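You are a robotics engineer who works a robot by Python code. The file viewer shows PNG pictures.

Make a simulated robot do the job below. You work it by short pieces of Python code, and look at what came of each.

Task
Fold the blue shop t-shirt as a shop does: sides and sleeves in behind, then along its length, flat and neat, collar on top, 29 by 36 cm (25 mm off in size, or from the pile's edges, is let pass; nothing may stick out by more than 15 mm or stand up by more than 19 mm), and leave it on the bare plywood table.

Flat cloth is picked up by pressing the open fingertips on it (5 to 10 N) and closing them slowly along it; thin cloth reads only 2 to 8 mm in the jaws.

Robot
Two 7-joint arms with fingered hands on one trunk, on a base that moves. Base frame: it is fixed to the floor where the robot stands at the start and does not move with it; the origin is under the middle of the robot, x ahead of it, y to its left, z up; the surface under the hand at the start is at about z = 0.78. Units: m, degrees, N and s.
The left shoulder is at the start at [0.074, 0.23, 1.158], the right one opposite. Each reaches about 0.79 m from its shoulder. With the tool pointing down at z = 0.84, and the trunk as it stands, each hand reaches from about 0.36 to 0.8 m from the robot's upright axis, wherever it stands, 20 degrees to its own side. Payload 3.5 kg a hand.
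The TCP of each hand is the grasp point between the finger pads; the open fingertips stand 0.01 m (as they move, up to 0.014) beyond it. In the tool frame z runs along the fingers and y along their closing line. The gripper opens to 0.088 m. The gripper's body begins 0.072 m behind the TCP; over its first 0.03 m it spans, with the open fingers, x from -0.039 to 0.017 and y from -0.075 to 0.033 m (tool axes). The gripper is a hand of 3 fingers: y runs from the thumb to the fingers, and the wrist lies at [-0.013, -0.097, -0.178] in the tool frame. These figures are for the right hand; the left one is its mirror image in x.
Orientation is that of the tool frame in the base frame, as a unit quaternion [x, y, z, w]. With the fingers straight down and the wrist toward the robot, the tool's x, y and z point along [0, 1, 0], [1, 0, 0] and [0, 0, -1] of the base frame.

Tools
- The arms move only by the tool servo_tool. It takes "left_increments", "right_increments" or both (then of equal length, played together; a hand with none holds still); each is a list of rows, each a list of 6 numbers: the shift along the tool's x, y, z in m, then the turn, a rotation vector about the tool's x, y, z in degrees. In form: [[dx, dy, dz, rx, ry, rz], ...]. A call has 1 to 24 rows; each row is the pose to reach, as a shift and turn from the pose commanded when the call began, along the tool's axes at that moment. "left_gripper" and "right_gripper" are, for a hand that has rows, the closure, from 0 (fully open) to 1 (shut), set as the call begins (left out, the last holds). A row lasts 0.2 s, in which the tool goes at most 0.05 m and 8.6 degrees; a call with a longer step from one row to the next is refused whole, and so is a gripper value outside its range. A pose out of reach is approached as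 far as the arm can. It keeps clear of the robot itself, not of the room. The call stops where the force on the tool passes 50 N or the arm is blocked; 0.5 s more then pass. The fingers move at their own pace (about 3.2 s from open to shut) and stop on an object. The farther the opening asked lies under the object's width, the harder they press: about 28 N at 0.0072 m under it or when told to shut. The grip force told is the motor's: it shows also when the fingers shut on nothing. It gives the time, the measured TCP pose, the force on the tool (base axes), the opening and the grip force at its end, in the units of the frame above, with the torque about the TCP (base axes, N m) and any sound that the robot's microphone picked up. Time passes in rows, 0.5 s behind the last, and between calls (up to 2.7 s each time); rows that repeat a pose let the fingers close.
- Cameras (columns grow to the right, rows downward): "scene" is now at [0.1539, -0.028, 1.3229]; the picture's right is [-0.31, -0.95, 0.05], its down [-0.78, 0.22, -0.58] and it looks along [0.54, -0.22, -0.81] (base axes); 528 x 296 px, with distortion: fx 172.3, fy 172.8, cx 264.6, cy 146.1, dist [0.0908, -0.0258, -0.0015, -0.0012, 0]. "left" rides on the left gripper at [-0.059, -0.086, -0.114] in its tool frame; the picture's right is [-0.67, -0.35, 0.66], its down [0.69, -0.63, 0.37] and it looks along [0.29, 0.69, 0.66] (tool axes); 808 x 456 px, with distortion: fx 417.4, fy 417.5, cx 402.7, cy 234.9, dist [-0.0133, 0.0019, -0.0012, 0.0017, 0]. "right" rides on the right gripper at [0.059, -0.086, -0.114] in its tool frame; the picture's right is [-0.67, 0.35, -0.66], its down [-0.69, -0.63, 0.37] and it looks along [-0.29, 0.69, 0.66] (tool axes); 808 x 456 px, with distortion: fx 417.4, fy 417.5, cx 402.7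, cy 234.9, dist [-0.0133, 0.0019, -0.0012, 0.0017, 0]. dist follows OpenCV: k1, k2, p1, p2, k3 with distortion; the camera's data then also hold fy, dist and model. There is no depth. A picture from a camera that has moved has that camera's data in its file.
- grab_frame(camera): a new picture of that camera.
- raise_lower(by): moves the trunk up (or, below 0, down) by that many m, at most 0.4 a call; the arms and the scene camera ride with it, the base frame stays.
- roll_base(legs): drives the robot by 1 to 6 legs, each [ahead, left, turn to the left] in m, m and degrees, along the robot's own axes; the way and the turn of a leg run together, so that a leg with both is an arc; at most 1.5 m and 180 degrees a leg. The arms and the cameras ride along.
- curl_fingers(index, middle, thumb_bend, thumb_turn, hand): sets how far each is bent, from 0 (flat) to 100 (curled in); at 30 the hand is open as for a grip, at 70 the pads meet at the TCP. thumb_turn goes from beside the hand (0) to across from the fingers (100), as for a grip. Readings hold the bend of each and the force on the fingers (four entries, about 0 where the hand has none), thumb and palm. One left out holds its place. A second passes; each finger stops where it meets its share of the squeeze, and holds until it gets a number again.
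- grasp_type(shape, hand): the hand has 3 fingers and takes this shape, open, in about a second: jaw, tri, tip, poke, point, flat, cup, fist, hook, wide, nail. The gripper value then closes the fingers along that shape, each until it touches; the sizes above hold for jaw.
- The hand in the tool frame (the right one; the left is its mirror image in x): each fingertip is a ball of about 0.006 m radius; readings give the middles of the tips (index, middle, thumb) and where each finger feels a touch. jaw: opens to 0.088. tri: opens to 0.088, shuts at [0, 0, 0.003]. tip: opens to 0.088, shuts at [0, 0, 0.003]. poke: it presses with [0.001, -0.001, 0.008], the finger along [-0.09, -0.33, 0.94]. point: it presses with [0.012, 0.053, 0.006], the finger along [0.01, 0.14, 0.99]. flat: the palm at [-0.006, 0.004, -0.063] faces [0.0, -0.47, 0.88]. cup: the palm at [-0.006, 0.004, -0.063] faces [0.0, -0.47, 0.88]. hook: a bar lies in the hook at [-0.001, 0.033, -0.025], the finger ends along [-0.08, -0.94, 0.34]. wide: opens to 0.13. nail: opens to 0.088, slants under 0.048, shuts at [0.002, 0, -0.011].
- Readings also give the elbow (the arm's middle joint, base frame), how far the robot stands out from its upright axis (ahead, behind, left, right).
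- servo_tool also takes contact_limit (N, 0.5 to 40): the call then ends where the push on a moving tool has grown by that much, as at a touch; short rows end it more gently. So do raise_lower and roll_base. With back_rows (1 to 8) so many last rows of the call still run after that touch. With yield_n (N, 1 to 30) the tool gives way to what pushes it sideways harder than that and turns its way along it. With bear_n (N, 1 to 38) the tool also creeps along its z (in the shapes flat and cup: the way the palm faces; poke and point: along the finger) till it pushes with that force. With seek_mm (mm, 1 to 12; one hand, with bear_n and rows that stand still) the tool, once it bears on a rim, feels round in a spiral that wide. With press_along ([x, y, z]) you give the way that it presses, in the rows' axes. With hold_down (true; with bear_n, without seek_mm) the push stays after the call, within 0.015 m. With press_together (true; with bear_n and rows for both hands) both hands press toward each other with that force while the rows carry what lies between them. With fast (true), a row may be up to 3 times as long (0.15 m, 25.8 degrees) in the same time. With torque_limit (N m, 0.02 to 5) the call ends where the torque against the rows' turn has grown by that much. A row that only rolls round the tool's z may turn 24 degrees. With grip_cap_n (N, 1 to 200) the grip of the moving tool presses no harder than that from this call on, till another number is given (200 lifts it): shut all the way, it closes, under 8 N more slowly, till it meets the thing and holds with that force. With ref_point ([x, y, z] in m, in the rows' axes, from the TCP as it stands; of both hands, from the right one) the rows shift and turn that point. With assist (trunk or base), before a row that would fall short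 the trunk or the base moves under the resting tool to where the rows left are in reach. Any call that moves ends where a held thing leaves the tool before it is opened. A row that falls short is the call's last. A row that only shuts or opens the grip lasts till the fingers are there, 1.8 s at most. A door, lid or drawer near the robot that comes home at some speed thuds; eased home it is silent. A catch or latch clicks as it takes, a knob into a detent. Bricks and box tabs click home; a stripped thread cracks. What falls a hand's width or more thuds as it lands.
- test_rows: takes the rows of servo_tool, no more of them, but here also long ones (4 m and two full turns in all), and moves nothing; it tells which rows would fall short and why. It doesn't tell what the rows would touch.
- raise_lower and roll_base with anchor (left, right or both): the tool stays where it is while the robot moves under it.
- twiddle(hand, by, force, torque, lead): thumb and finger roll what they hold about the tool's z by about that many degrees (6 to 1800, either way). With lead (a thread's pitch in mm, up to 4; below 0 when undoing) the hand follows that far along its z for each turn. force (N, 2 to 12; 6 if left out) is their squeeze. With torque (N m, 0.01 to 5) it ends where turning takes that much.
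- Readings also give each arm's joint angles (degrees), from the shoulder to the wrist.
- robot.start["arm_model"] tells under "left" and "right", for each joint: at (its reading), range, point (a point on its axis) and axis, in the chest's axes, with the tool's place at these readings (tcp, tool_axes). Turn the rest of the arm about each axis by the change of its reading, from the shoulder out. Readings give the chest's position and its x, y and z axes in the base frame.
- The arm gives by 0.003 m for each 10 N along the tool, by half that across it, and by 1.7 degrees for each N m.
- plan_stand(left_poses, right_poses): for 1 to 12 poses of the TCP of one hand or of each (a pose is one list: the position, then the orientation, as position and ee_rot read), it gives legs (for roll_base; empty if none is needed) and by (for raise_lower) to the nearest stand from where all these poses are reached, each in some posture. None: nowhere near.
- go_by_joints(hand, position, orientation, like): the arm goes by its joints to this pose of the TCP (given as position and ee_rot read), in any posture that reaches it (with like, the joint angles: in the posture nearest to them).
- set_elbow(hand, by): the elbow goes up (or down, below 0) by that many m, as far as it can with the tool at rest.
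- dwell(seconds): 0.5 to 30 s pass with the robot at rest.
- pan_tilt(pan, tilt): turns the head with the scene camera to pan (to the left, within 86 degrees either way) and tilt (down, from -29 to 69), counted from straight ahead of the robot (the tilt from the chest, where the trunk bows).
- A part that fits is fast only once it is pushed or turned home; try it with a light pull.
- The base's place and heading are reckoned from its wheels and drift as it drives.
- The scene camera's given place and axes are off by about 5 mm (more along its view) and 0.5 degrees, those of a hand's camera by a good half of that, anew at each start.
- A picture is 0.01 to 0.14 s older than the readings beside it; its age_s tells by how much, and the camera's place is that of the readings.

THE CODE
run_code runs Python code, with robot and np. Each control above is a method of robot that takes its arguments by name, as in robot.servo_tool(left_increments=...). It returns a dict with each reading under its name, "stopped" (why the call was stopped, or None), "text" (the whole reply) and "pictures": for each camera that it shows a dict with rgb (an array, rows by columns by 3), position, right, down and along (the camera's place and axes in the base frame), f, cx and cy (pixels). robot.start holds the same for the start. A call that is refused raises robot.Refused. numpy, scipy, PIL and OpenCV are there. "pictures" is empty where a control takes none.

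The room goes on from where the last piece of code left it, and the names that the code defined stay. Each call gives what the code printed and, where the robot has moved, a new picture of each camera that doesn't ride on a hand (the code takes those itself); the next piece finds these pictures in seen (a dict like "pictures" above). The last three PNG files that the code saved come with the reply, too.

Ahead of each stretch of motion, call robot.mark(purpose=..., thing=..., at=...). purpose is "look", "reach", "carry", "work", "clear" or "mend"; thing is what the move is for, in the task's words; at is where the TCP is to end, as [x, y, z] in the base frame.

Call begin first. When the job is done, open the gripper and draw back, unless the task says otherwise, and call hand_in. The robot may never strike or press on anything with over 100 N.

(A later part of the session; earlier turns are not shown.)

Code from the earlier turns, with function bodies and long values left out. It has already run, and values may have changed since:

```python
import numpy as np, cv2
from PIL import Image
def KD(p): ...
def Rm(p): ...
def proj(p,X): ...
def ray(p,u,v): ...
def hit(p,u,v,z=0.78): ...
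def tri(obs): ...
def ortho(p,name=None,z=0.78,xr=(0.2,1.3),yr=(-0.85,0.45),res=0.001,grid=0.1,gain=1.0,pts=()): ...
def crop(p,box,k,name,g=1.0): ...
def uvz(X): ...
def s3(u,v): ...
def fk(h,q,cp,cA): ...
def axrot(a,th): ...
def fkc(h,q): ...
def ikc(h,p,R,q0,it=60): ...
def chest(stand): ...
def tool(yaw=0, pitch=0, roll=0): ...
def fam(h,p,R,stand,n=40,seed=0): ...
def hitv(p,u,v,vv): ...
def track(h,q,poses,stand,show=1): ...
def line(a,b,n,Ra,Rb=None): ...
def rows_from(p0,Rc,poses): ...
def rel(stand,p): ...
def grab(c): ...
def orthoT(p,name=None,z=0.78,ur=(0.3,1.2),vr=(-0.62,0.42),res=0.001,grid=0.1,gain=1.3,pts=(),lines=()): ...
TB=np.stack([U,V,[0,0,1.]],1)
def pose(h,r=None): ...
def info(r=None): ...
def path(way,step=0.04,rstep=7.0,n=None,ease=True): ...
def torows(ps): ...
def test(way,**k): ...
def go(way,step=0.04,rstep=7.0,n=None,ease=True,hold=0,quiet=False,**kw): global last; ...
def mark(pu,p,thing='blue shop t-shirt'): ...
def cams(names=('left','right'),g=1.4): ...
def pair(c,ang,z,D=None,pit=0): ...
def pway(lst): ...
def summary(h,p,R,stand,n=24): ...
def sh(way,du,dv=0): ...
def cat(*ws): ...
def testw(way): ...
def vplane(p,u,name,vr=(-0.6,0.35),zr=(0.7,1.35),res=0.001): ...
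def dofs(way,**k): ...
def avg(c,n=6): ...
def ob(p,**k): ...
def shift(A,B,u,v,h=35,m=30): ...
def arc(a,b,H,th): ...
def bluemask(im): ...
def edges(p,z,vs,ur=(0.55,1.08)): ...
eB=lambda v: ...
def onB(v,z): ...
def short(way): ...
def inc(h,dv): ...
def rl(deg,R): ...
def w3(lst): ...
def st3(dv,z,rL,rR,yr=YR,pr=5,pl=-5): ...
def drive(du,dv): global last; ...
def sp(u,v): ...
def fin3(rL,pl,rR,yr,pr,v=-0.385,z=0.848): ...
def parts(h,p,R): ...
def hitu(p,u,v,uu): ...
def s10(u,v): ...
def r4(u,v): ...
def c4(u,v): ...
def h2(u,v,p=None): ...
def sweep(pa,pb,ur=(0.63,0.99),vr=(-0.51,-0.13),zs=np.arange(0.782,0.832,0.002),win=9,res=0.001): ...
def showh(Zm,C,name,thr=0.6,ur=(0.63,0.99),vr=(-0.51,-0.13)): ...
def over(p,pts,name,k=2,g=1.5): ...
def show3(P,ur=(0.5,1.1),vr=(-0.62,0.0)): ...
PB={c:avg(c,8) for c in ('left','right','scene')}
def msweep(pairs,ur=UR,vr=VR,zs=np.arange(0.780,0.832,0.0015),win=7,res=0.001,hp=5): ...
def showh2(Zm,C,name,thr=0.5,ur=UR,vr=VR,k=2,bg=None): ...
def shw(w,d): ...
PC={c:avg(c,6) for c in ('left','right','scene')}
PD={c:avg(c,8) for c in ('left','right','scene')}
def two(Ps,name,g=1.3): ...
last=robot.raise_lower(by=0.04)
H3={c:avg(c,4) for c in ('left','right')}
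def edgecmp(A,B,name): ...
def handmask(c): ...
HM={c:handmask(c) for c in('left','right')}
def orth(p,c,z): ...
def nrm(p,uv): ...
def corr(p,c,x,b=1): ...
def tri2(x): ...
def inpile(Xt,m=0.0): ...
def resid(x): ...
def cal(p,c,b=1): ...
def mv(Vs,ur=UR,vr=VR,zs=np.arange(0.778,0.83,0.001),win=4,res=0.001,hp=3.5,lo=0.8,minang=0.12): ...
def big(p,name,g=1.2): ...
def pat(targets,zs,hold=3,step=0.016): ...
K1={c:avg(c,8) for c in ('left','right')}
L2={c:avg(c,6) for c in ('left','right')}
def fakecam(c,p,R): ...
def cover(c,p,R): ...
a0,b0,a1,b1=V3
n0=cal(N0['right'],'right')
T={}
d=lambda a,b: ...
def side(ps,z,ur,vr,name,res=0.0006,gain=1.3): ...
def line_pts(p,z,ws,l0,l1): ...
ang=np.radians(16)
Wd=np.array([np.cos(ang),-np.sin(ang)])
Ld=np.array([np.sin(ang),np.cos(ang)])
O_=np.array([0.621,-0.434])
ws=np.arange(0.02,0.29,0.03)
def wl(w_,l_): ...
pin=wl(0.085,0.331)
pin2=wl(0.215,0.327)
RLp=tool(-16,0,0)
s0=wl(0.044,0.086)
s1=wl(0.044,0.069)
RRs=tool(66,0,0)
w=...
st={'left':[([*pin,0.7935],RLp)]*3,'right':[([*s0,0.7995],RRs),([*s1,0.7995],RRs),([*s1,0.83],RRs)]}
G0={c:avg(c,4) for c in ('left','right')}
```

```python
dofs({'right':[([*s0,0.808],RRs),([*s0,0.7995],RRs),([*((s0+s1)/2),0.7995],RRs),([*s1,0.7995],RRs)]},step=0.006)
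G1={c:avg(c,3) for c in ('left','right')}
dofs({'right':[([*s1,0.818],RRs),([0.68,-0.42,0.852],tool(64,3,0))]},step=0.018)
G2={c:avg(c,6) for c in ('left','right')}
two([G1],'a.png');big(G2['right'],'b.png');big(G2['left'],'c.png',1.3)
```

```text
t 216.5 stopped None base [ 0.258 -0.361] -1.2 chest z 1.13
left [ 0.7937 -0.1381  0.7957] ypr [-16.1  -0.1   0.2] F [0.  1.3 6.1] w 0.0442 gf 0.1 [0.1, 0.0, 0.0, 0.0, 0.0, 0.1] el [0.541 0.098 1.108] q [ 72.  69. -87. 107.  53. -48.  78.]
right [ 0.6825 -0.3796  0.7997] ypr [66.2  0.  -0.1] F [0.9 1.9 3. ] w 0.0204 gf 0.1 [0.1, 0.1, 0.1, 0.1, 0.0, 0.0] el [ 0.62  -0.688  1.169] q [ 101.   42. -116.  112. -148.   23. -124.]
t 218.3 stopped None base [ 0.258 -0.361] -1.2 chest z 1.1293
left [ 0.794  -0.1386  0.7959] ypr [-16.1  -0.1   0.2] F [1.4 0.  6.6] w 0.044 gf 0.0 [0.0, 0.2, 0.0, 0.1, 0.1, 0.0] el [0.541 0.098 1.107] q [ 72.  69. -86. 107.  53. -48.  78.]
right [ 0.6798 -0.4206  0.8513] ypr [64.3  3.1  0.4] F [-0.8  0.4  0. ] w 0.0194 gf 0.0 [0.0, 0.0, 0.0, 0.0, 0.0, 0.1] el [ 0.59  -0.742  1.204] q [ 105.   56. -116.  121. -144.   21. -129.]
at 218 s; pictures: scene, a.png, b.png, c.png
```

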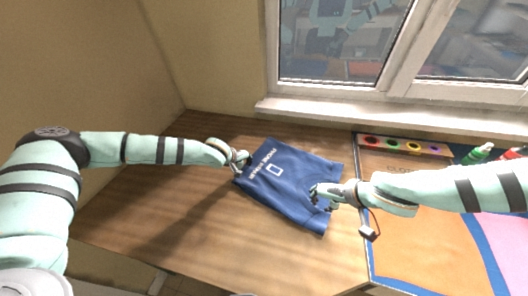

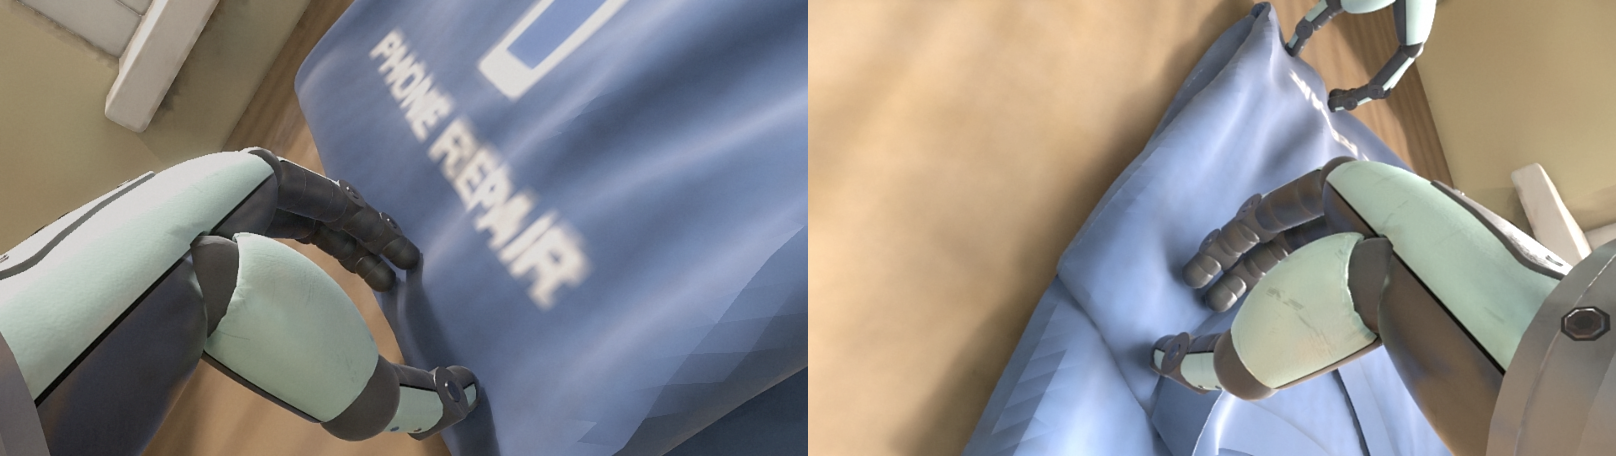

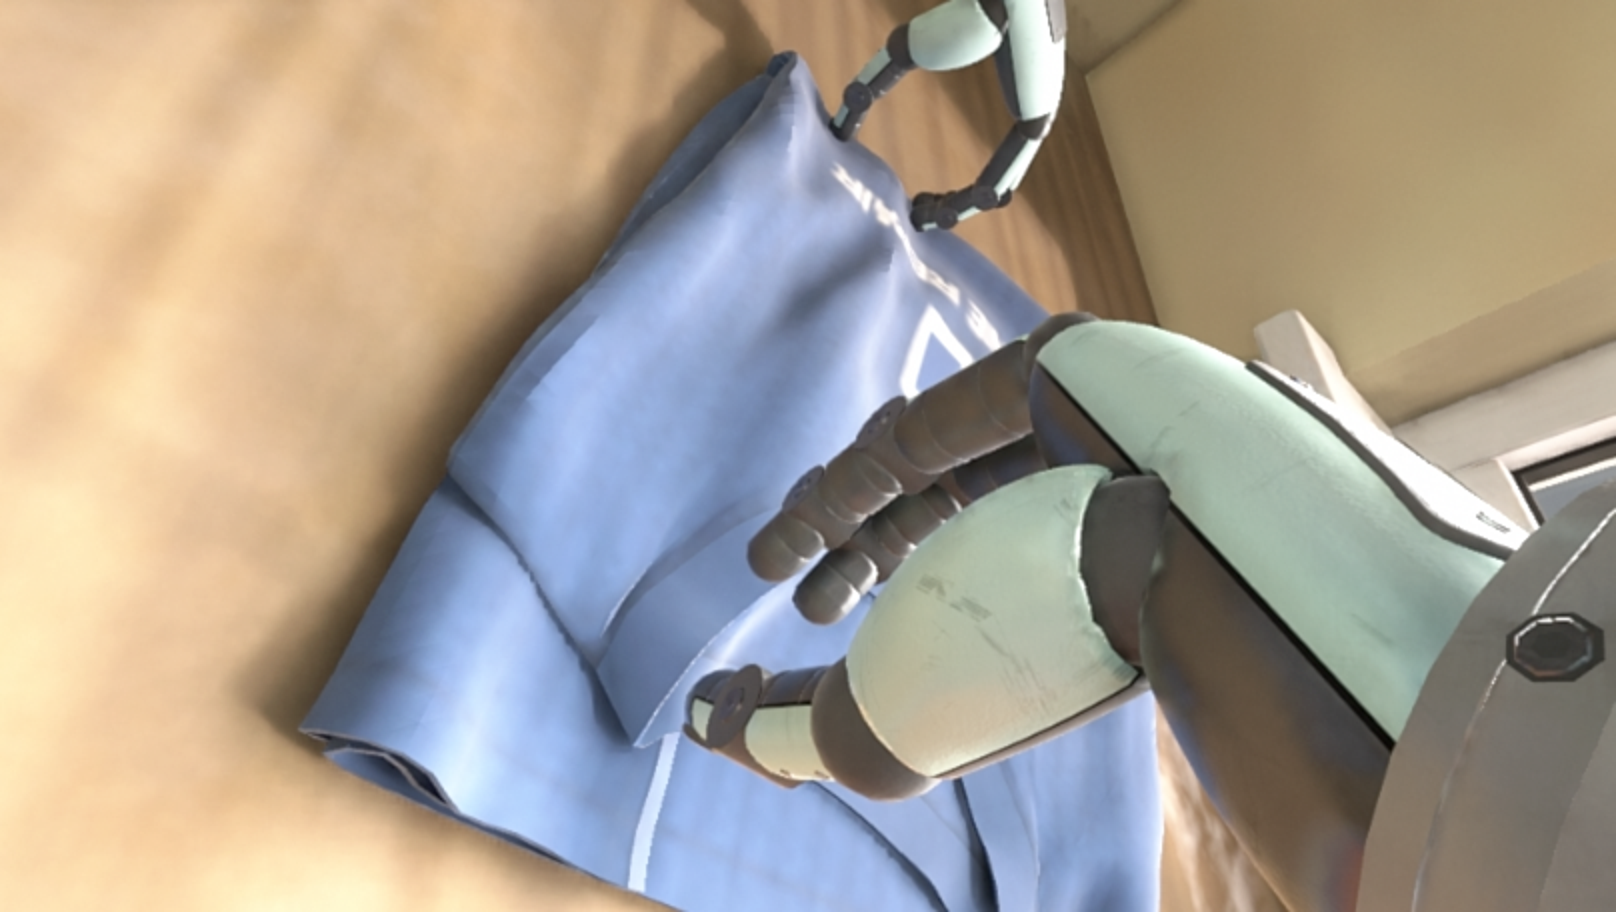

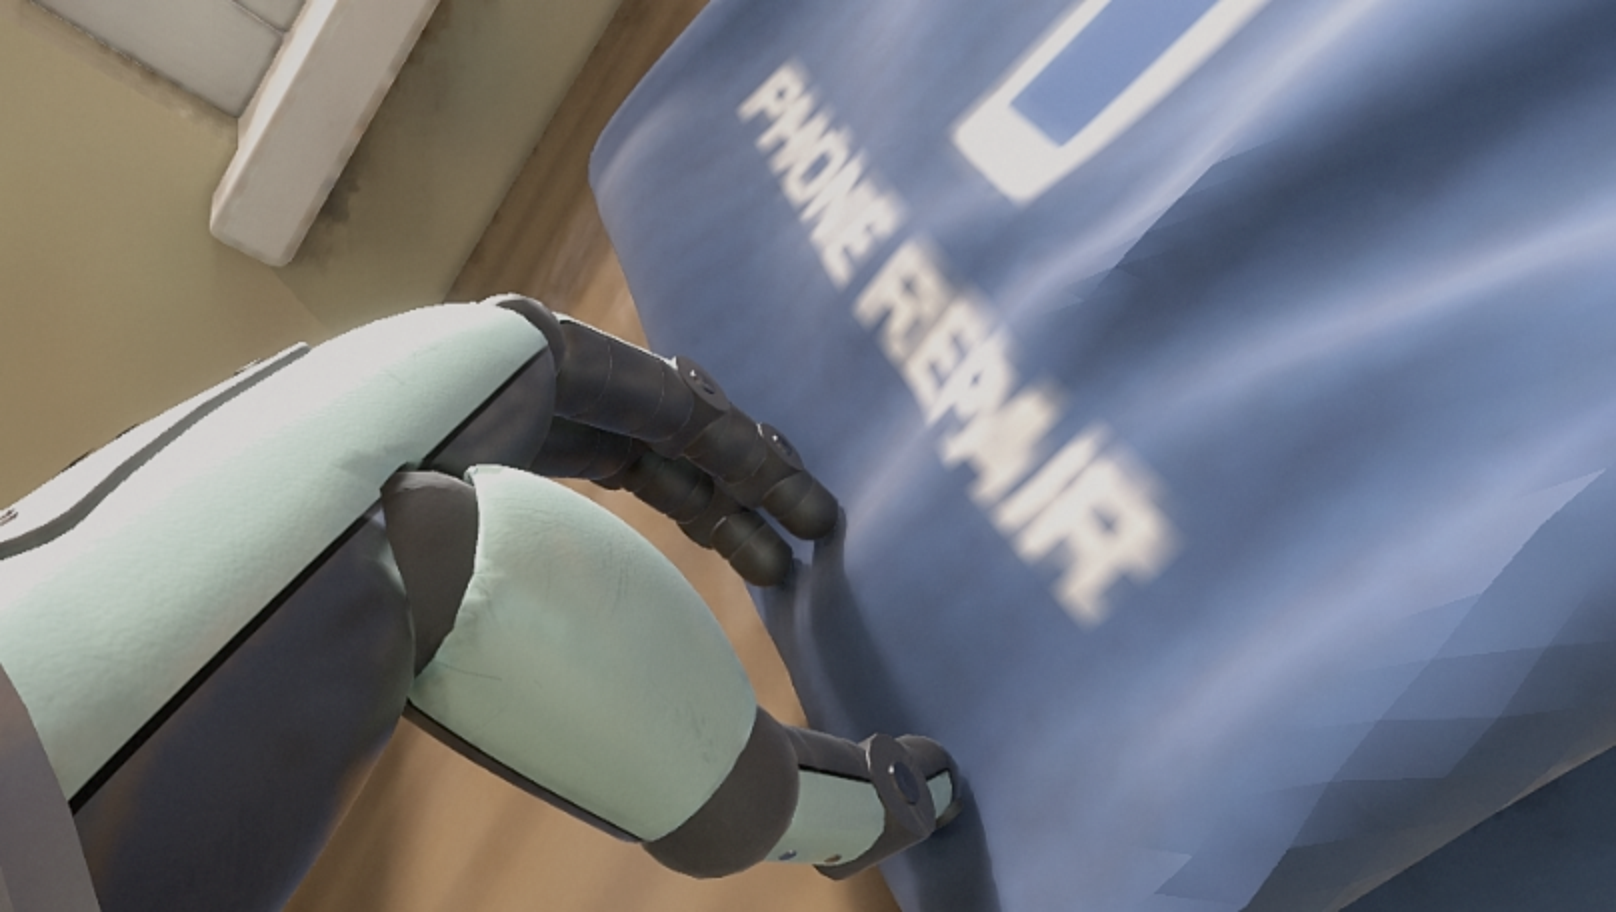

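```python
g2=cal(G2['right'],'right')
def towl(X):
    q=np.array(X)@TB;return np.round([(q[:2]-O_)@Wd,(q[:2]-O_)@Ld,q[2]],3)
for nm,x,y,z in [('ncp',638,747,0.795),('nh',300,730,0.793),('flap',645,892,0.792),('hem',560,860,0.783),('hem2',670,908,0.783),('ns',447,468,0.793)]:
    print(nm,towl(hit(g2,x/2-.25,y/2-.25,z)))
l2=cal(L2['right'],'right')
for nm,x,y,z in [('ncp',657,703,0.795),('nh',317,663,0.793),('flap',660,858,0.792),('hem',560,820,0.783),('ns',502,407,0.798)]:
    print('before',nm,towl(hit(l2,x/2-.25,y/2-.25,z)))
```

```text
ncp [0.063 0.022 0.795]
nh [-0.001 -0.004  0.793]
flap [ 0.078 -0.004  0.792]
hem [ 0.06  -0.003  0.783]
hem2 [ 0.09  -0.002  0.783]
ns [-0.005  0.058  0.793]
before ncp [0.063 0.029 0.795]
before nh [-0.001 -0.001  0.793]
before flap [0.078 0.001 0.792]
before hem [0.058 0.001 0.783]
before ns [-0.003  0.067  0.798]
at 218 s; pictures: none, as the robot has not moved
```

```python
pin2=wl(0.205,0.329);s0=wl(0.046,0.080);s1=wl(0.046,0.069);RL2=tool(-16,4,0)
w={'left':[([*pin,0.815],RLp),([*((pin+pin2)/2),0.838],tool(-16,2)),([*pin2,0.822],RL2),([*pin2,0.806],RL2),([*pin2,0.7935],RL2)],
   'right':[([0.681,-0.41,0.85],tool(64,2,0)),([0.684,-0.39,0.842],tool(65,1,0)),([*s0,0.832],RRs),([*s0,0.825],RRs),([*s0,0.82],RRs)]}
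st={'right':[([*s0,0.8025],RRs),([*s1,0.8025],RRs),([*s1,0.818],RRs),([0.68,-0.425,0.855],tool(64,3,0))]}
print(short(w),short(st))
mark('work',[*s1,0.8025])
dofs(w,step=0.02)
dofs({'right':[([*s0,0.8075],RRs),([*s0,0.8025],RRs),([*((s0+s1)/2),0.8025],RRs),([*s1,0.8025],RRs)]},step=0.005,quiet=True)
dofs({'right':st['right'][2:]},step=0.018)
G3={c:avg(c,6) for c in ('left','right')}
big(G3['right'],'b.png');big(G3['left'],'c.png',1.3)
```

```text
every row is in reach every row is in reach
t 221.0 stopped None base [ 0.258 -0.361] -1.2 chest z 1.129
left [ 0.9086 -0.1744  0.7952] ypr [-15.8   4.   -0.2] F [-0.   0.4  9.3] w 0.0436 gf 0.1 [0.1, 0.0, 0.0, 0.1, 0.0, 0.0] el [0.597 0.027 1.089] q [ 79.  52. -88.  78.  63. -38.  62.]
right [ 0.6874 -0.3698  0.8196] ypr [65.7 -0.1 -0.1] F [-0.2 -0.2  1.6] w 0.0194 gf 0.0 [0.0, 0.1, 0.0, 0.1, 0.0, 0.0] el [ 0.62  -0.682  1.183] q [ 104.   42. -114.  112. -141.   24. -128.]
t 225.0 stopped None base [ 0.258 -0.361] -1.2 chest z 1.1288
left [ 0.9092 -0.1741  0.7949] ypr [-15.8   4.1  -0.1] F [0.9 1.  8.3] w 0.044 gf 0.1 [0.0, 0.0, 0.0, 0.0, 0.0, 0.1] el [0.597 0.026 1.088] q [ 79.  52. -88.  78.  63. -38.  62.]
right [ 0.6802 -0.4252  0.855 ] ypr [64.   2.8 -0.1] F [ 0.5 -0.2  0.1] w 0.0194 gf 0.0 [0.0, 0.0, 0.0, 0.0, 0.1, 0.0] el [ 0.588 -0.745  1.207] q [ 106.   56. -116.  122. -143.   22. -130.]
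at 225 s; pictures: scene, b.png, c.png
```

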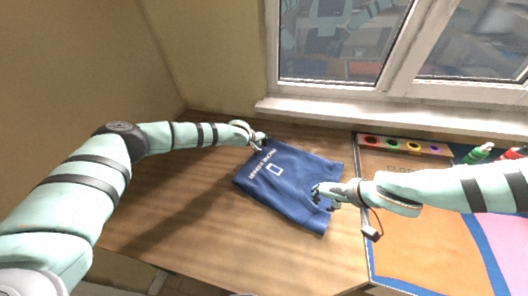

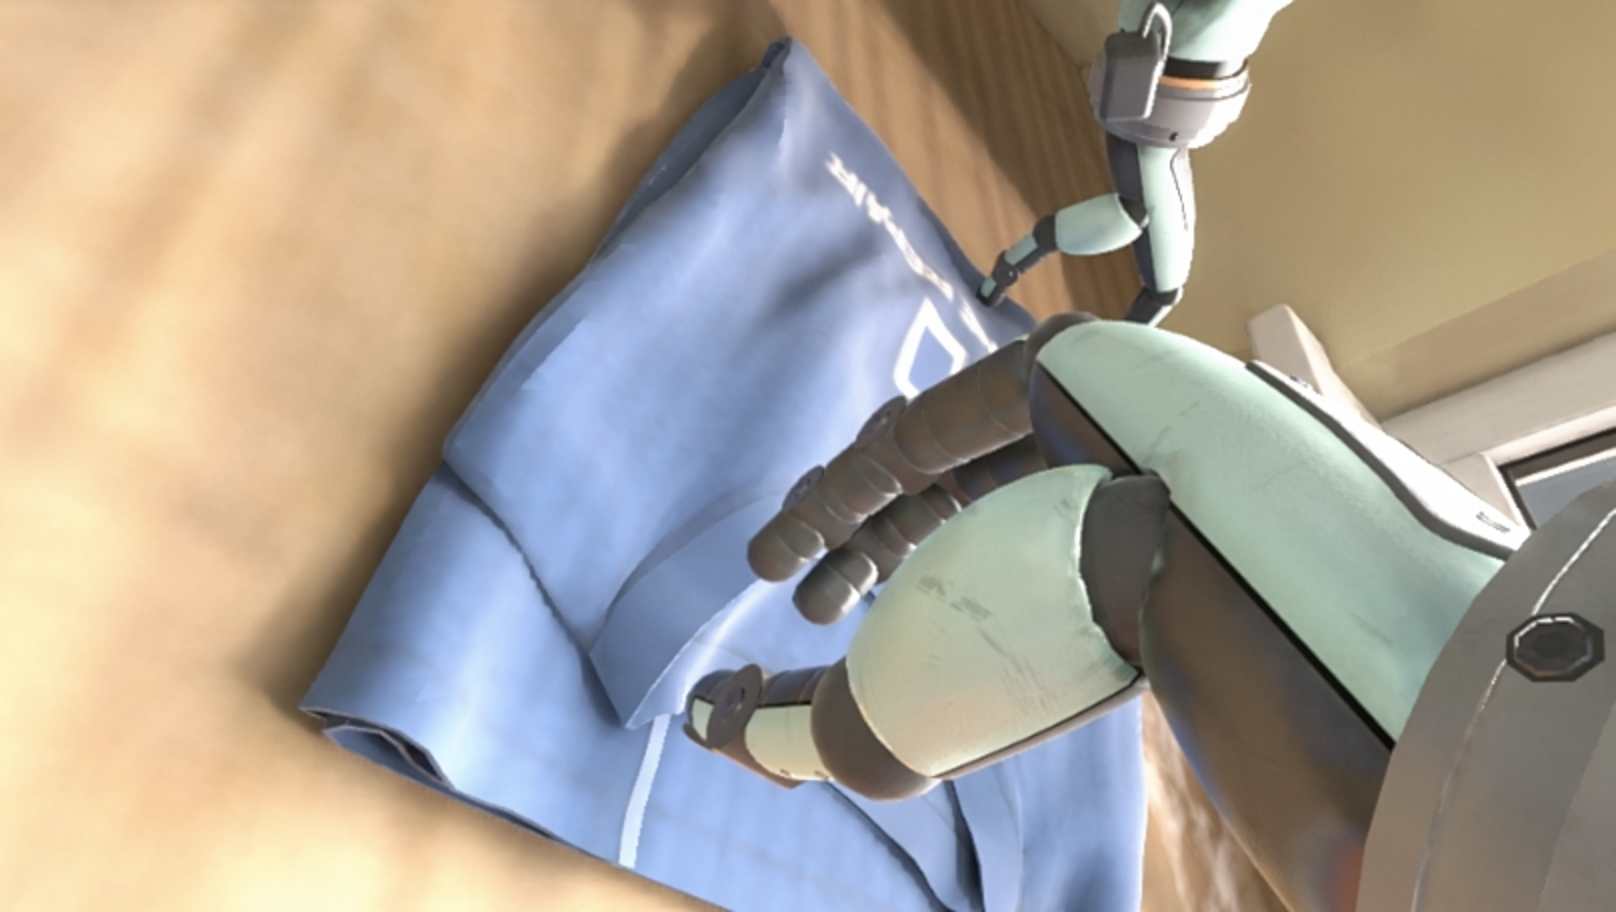

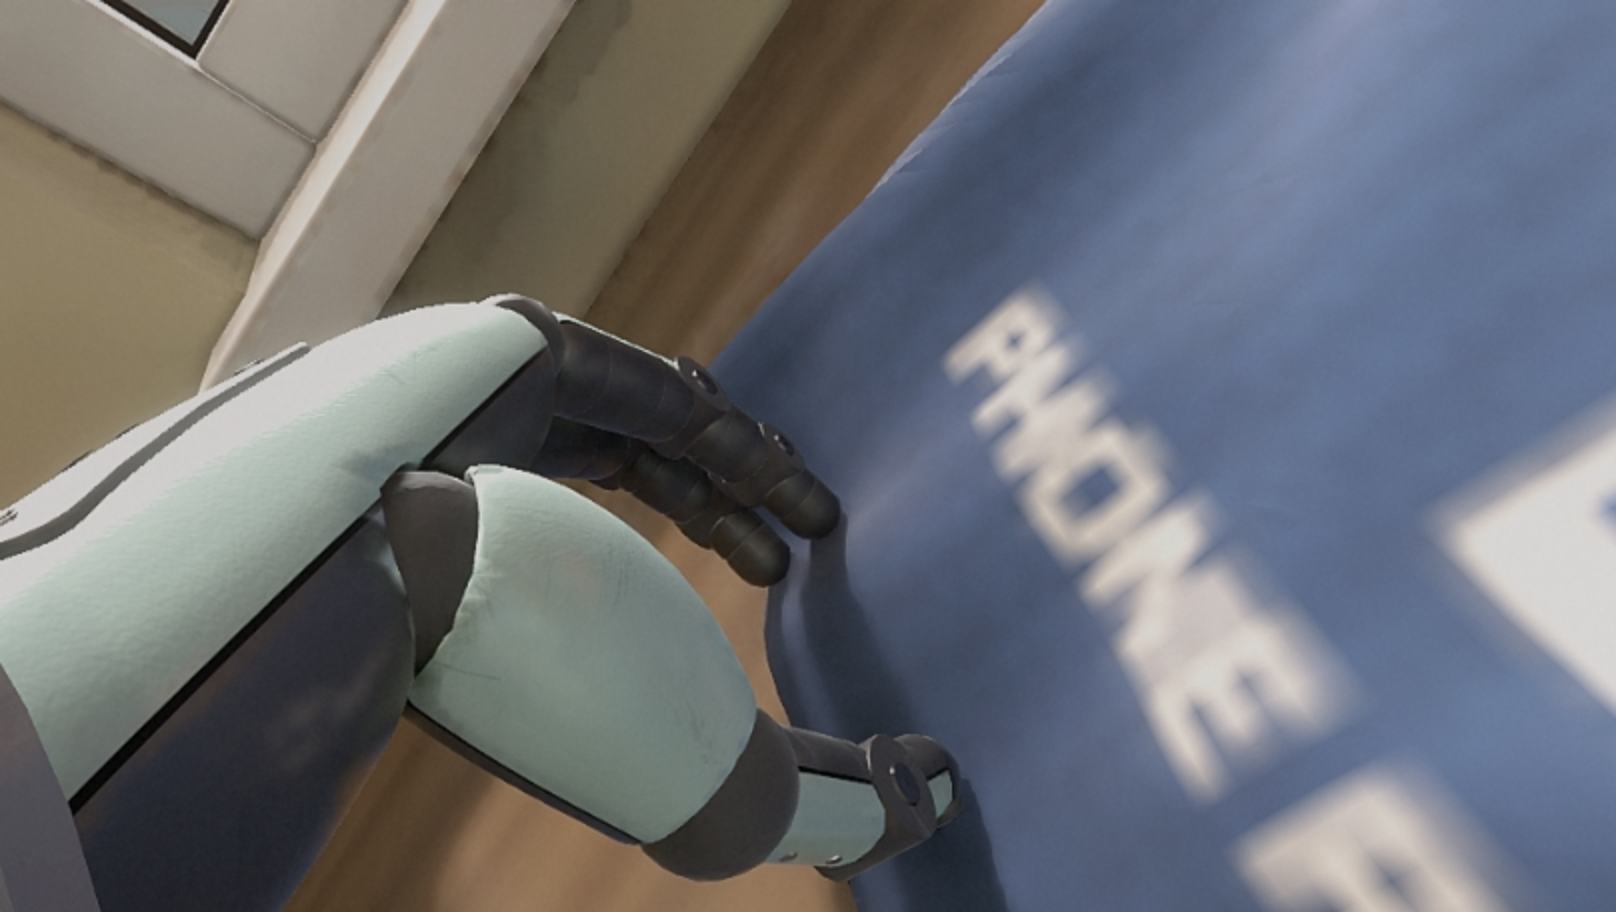

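```python
g3=cal(G3['right'],'right')
for nm,x,y,z in [('ncp',630,728,0.795),('nh',299,709,0.793),('flap',635,866,0.792),('hem',560,840,0.783),('hem2',700,898,0.783),('ns',443,460,0.793)]:
    print(nm,towl(hit(g3,x/2-.25,y/2-.25,z)))
s0=wl(0.228,0.092);s1=wl(0.228,0.076);RRs=tool(68,0,-6)
w={'right':[([0.77,-0.42,0.858],tool(66,1,-3)),([*s0,0.828],RRs),([*s0,0.808],RRs)]}
st={'right':[([*s0,0.8005],RRs),([*((s0+s1)/2),0.8005],RRs),([*s1,0.8005],RRs)]}
print(s0,short(cat(w,st)),parts('right',[*s0,0.8],RRs),parts('left',*pose('left')))
```

```text
ncp [0.063 0.022 0.795]
nh [-0.    -0.004  0.793]
flap [ 0.077 -0.003  0.792]
hem [ 0.062 -0.003  0.783]
hem2 [ 0.102 -0.001  0.783]
ns [-0.004  0.057  0.793]
[ 0.8655263  -0.40840924] every row is in reach {'cam': [0.768, -0.462, 0.907], 'wrist': [0.824, -0.496, 0.978], 'j6': [0.807, -0.525, 1.022], 'knuck': [0.86, -0.352, 0.858], 'knuck2': [0.885, -0.438, 0.894], 'th': [0.855, -0.436, 0.797], 'fi': [0.885, -0.384, 0.798]} {'cam': [0.803, -0.205, 0.903], 'wrist': [0.807, -0.131, 0.965], 'j6': [0.773, -0.122, 1.007], 'knuck': [0.948, -0.206, 0.858], 'knuck2': [0.894, -0.129, 0.883], 'th': [0.881, -0.166, 0.79], 'fi': [0.941, -0.174, 0.794]}
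at 225 s; pictures: scene
```

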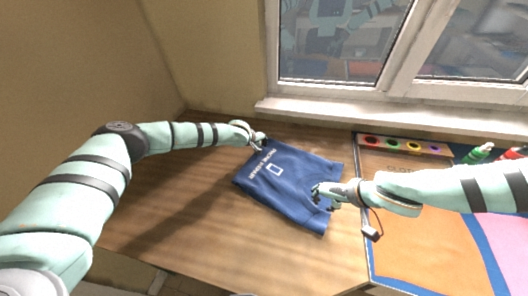

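```python
mark('work',[*s1,0.8005])
dofs(w,step=0.03,quiet=True)
dofs(st,step=0.006)
mark('clear',[0.76,-0.10,0.90])
w={'left':[([*pin2,0.825],RL2),([0.85,-0.14,0.87],tool(-28,1,-10)),([0.76,-0.09,0.90],tool(-42,-3,-22))],
   'right':[([*s1,0.825],RRs),([0.81,-0.48,0.87],tool(52,0,10)),([0.73,-0.55,0.90],tool(33,0,27))]}
dofs(w,step=0.03,rstep=7.5)
F2={c:avg(c,10) for c in ('left','right','scene')};show3(F2)
```

```text
t 229.2 stopped None base [ 0.258 -0.361] -1.2 chest z 1.1289
left [ 0.909  -0.174   0.7952] ypr [-15.8   4.   -0.2] F [-0.9 -0.5  8.5] w 0.0438 gf 0.1 [0.1, 0.1, 0.0, 0.0, 0.0, 0.1] el [0.597 0.027 1.089] q [ 79.  52. -88.  78.  63. -38.  62.]
right [ 0.8609 -0.4235  0.8012] ypr [68.  -0.2 -6.2] F [0.8 0.5 1.3] w 0.0198 gf 0.0 [0.1, 0.1, 0.1, 0.0, 0.1, 0.0] el [ 0.633 -0.591  1.188] q [ 111.   24. -145.   69. -133.  -22. -102.]
t 231.8 stopped None base [ 0.258 -0.361] -1.2 chest z 1.1295
left [ 0.7596 -0.0904  0.8962] ypr [-42.1  -3.1 -21.7] F [ 1.6 -1.9  0.8] w 0.0446 gf 0.0 [0.1, 0.0, 0.0, 0.1, 0.1, 0.0] el [0.49  0.136 1.147] q [ 70.  83. -73.  96. 141. -54.  -8.]
right [ 0.7303 -0.5506  0.8991] ypr [33. -0. 27.] F [0.7 2.8 2.2] w 0.0198 gf 0.0 [0.0, 0.0, 0.1, 0.0, 0.1, 0.1] el [ 0.537 -0.777  1.274] q [ 124.   67. -147.  109. -139.  -20.  -77.]
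at 232 s; pictures: scene, a.png, b.png, c.png
```

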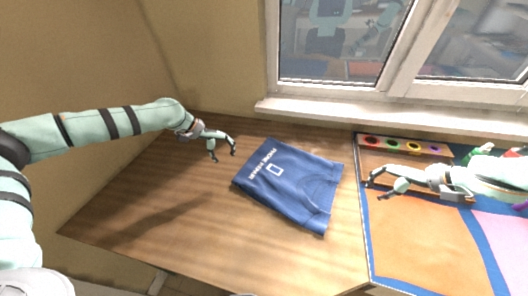

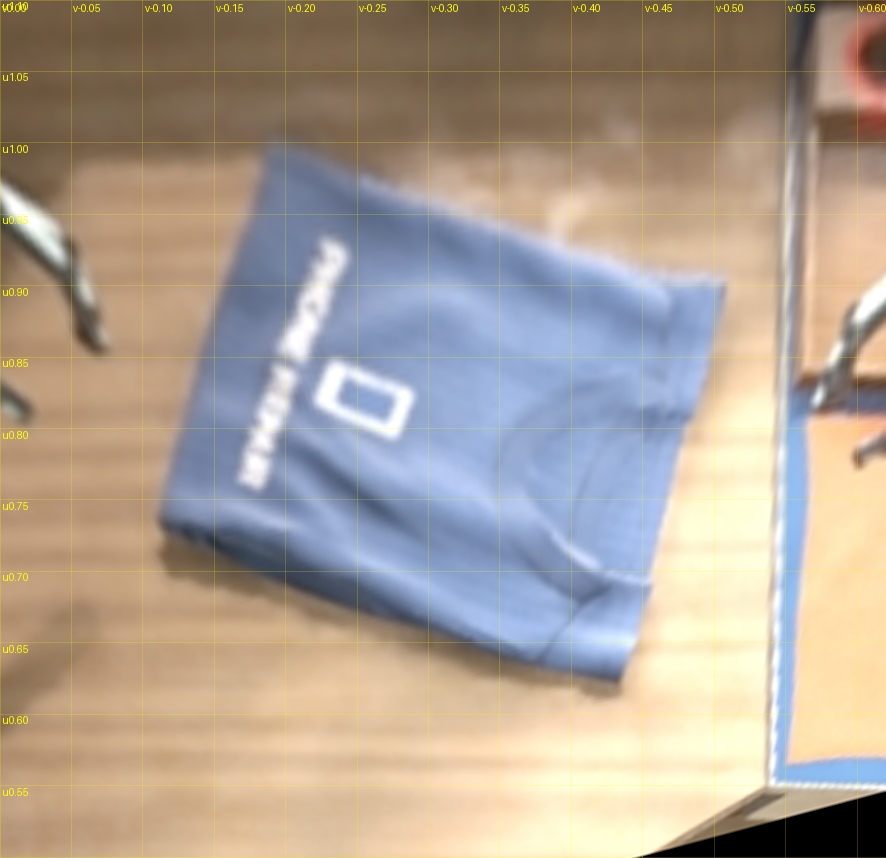

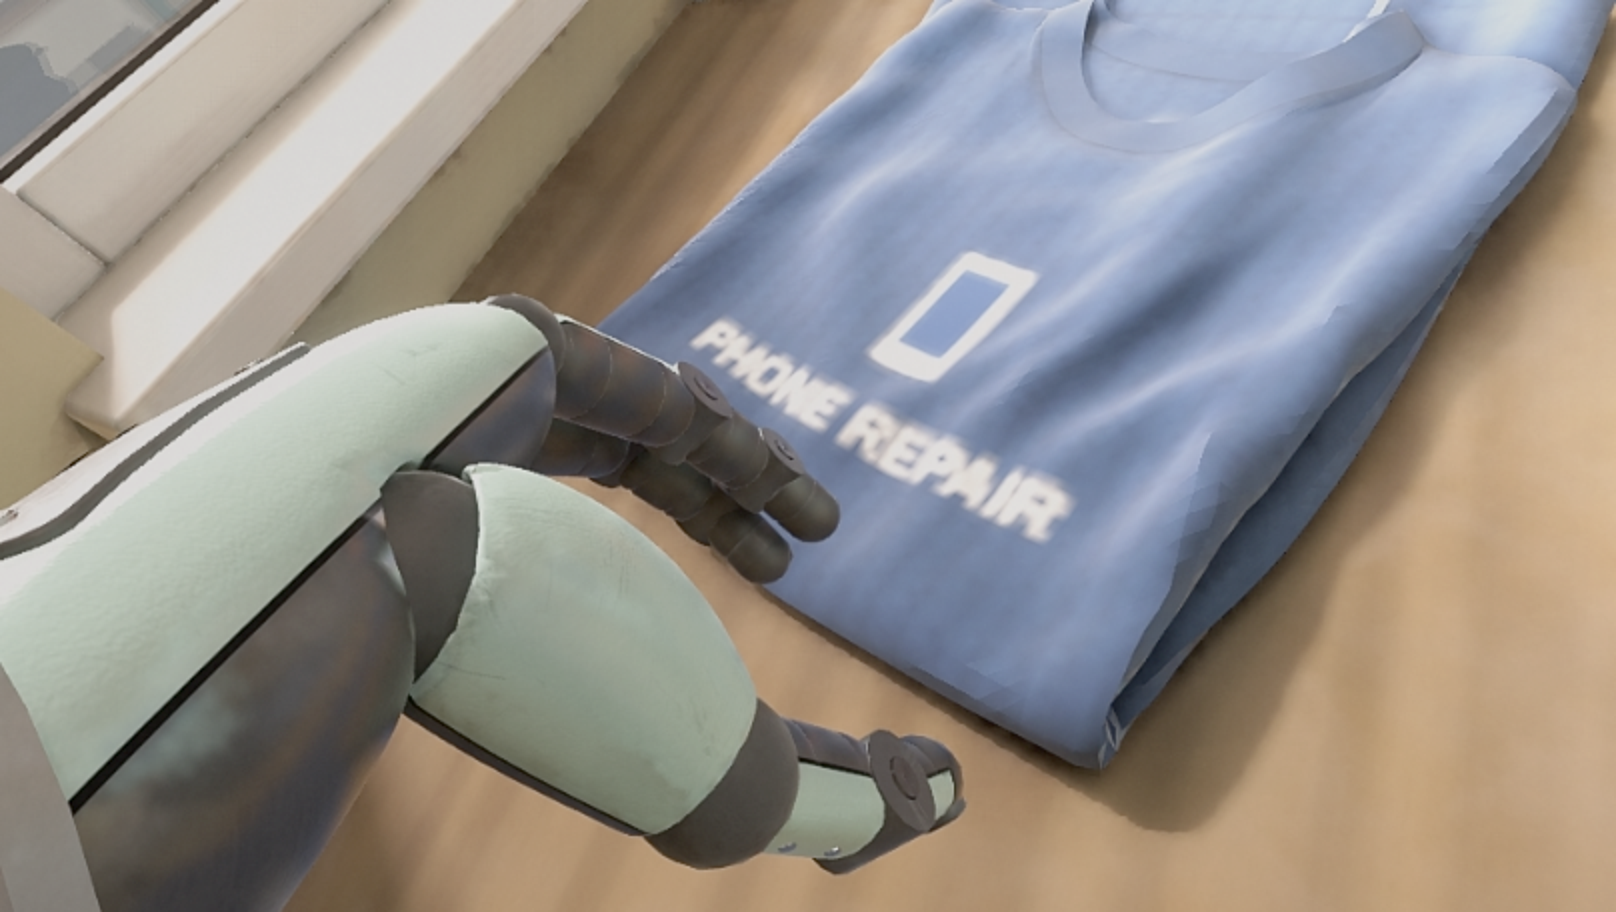

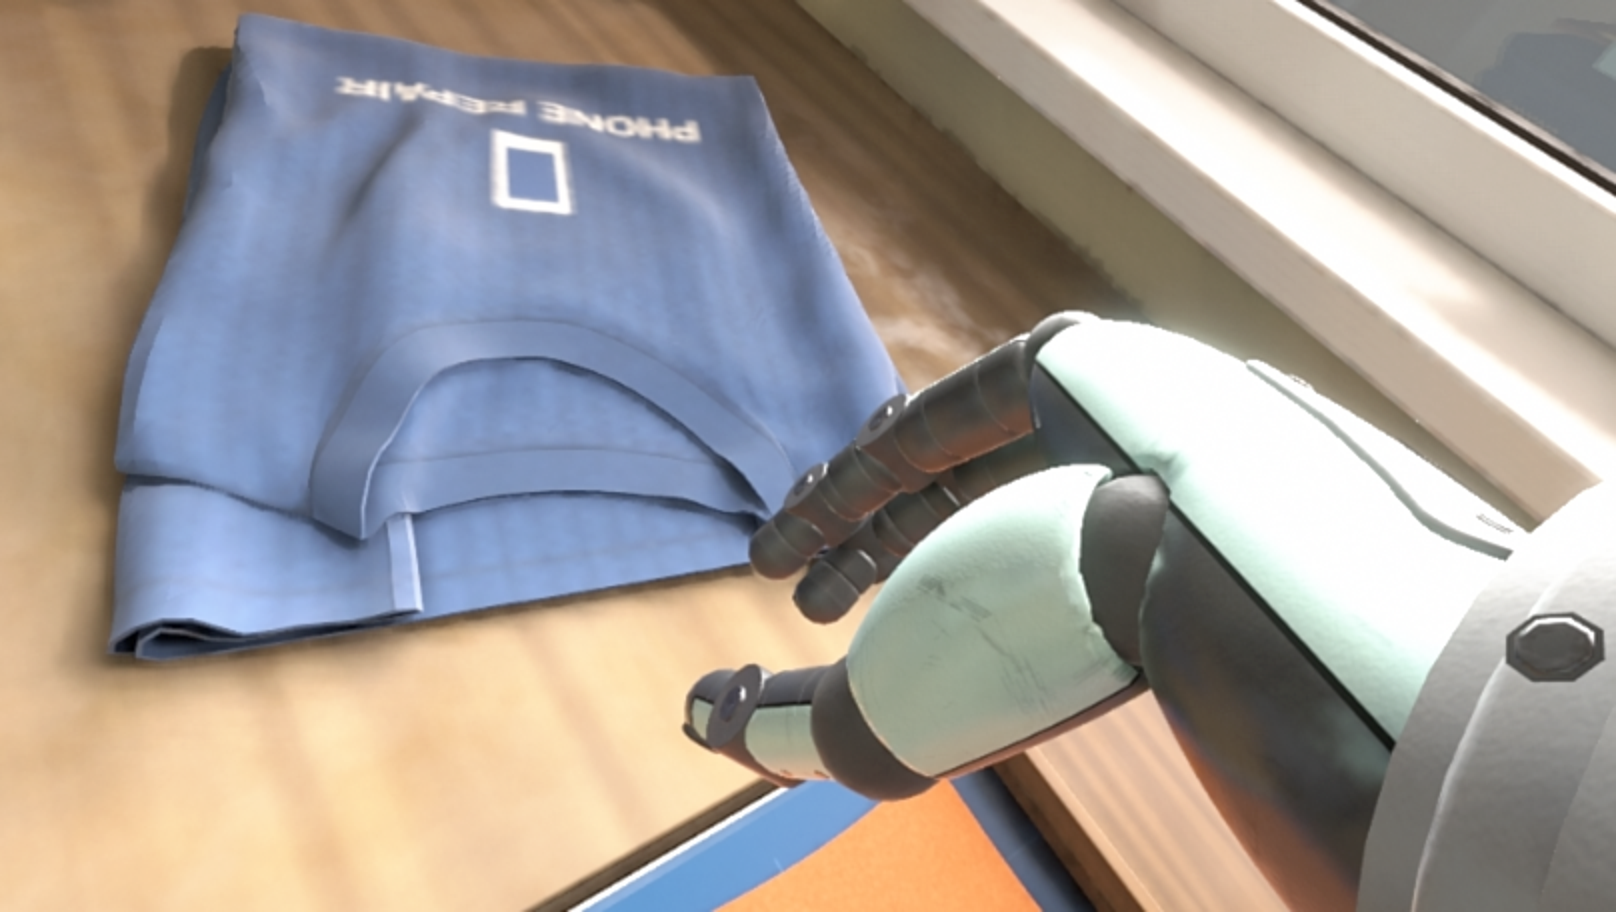

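```python
mark('clear',[0.62,-0.05,0.92])
w={'left':[([0.62,-0.05,0.92],tool(-20,-1,-24))],'right':[([0.62,-0.56,0.915],tool(12,-1,27))]}
dofs(w,step=0.02,left_gripper=0.0,right_gripper=0.0)
F3={c:avg(c,10) for c in ('left','right','scene')}
print(last['stands out'])
big(F3['right'],'b.png');big(F3['left'],'c.png',1.3)
Image.fromarray(F3['scene']['rgb']).resize((1584,888),Image.LANCZOS).save('a.png')
```

```text
t 234.2 stopped None base [ 0.258 -0.361] -1.2 chest z 1.1285
left [ 0.6202 -0.0505  0.9204] ypr [-20.2  -0.7 -24.1] F [ 0.8 -1.3  0.6] w 0.0876 gf 0.1 [0.0, 0.0, 0.1, 0.1, 0.0, 0.0] el [0.339 0.158 1.239] q [ 59. 118. -77. 132. 138. -22.  -9.]
right [ 0.6203 -0.5613  0.9153] ypr [12.3 -1.1 27.2] F [0.3 1.9 0.9] w 0.0828 gf 0.2 [0.0, 0.0, 0.1, 0.0, 0.0, 0.1] el [ 0.412 -0.874  1.225] q [ 108.   99. -124.  144. -148.   24.  -93.]
[0.44, 0.26, 0.59, 0.59]
at 234 s; pictures: scene, b.png, c.png, a.png
```

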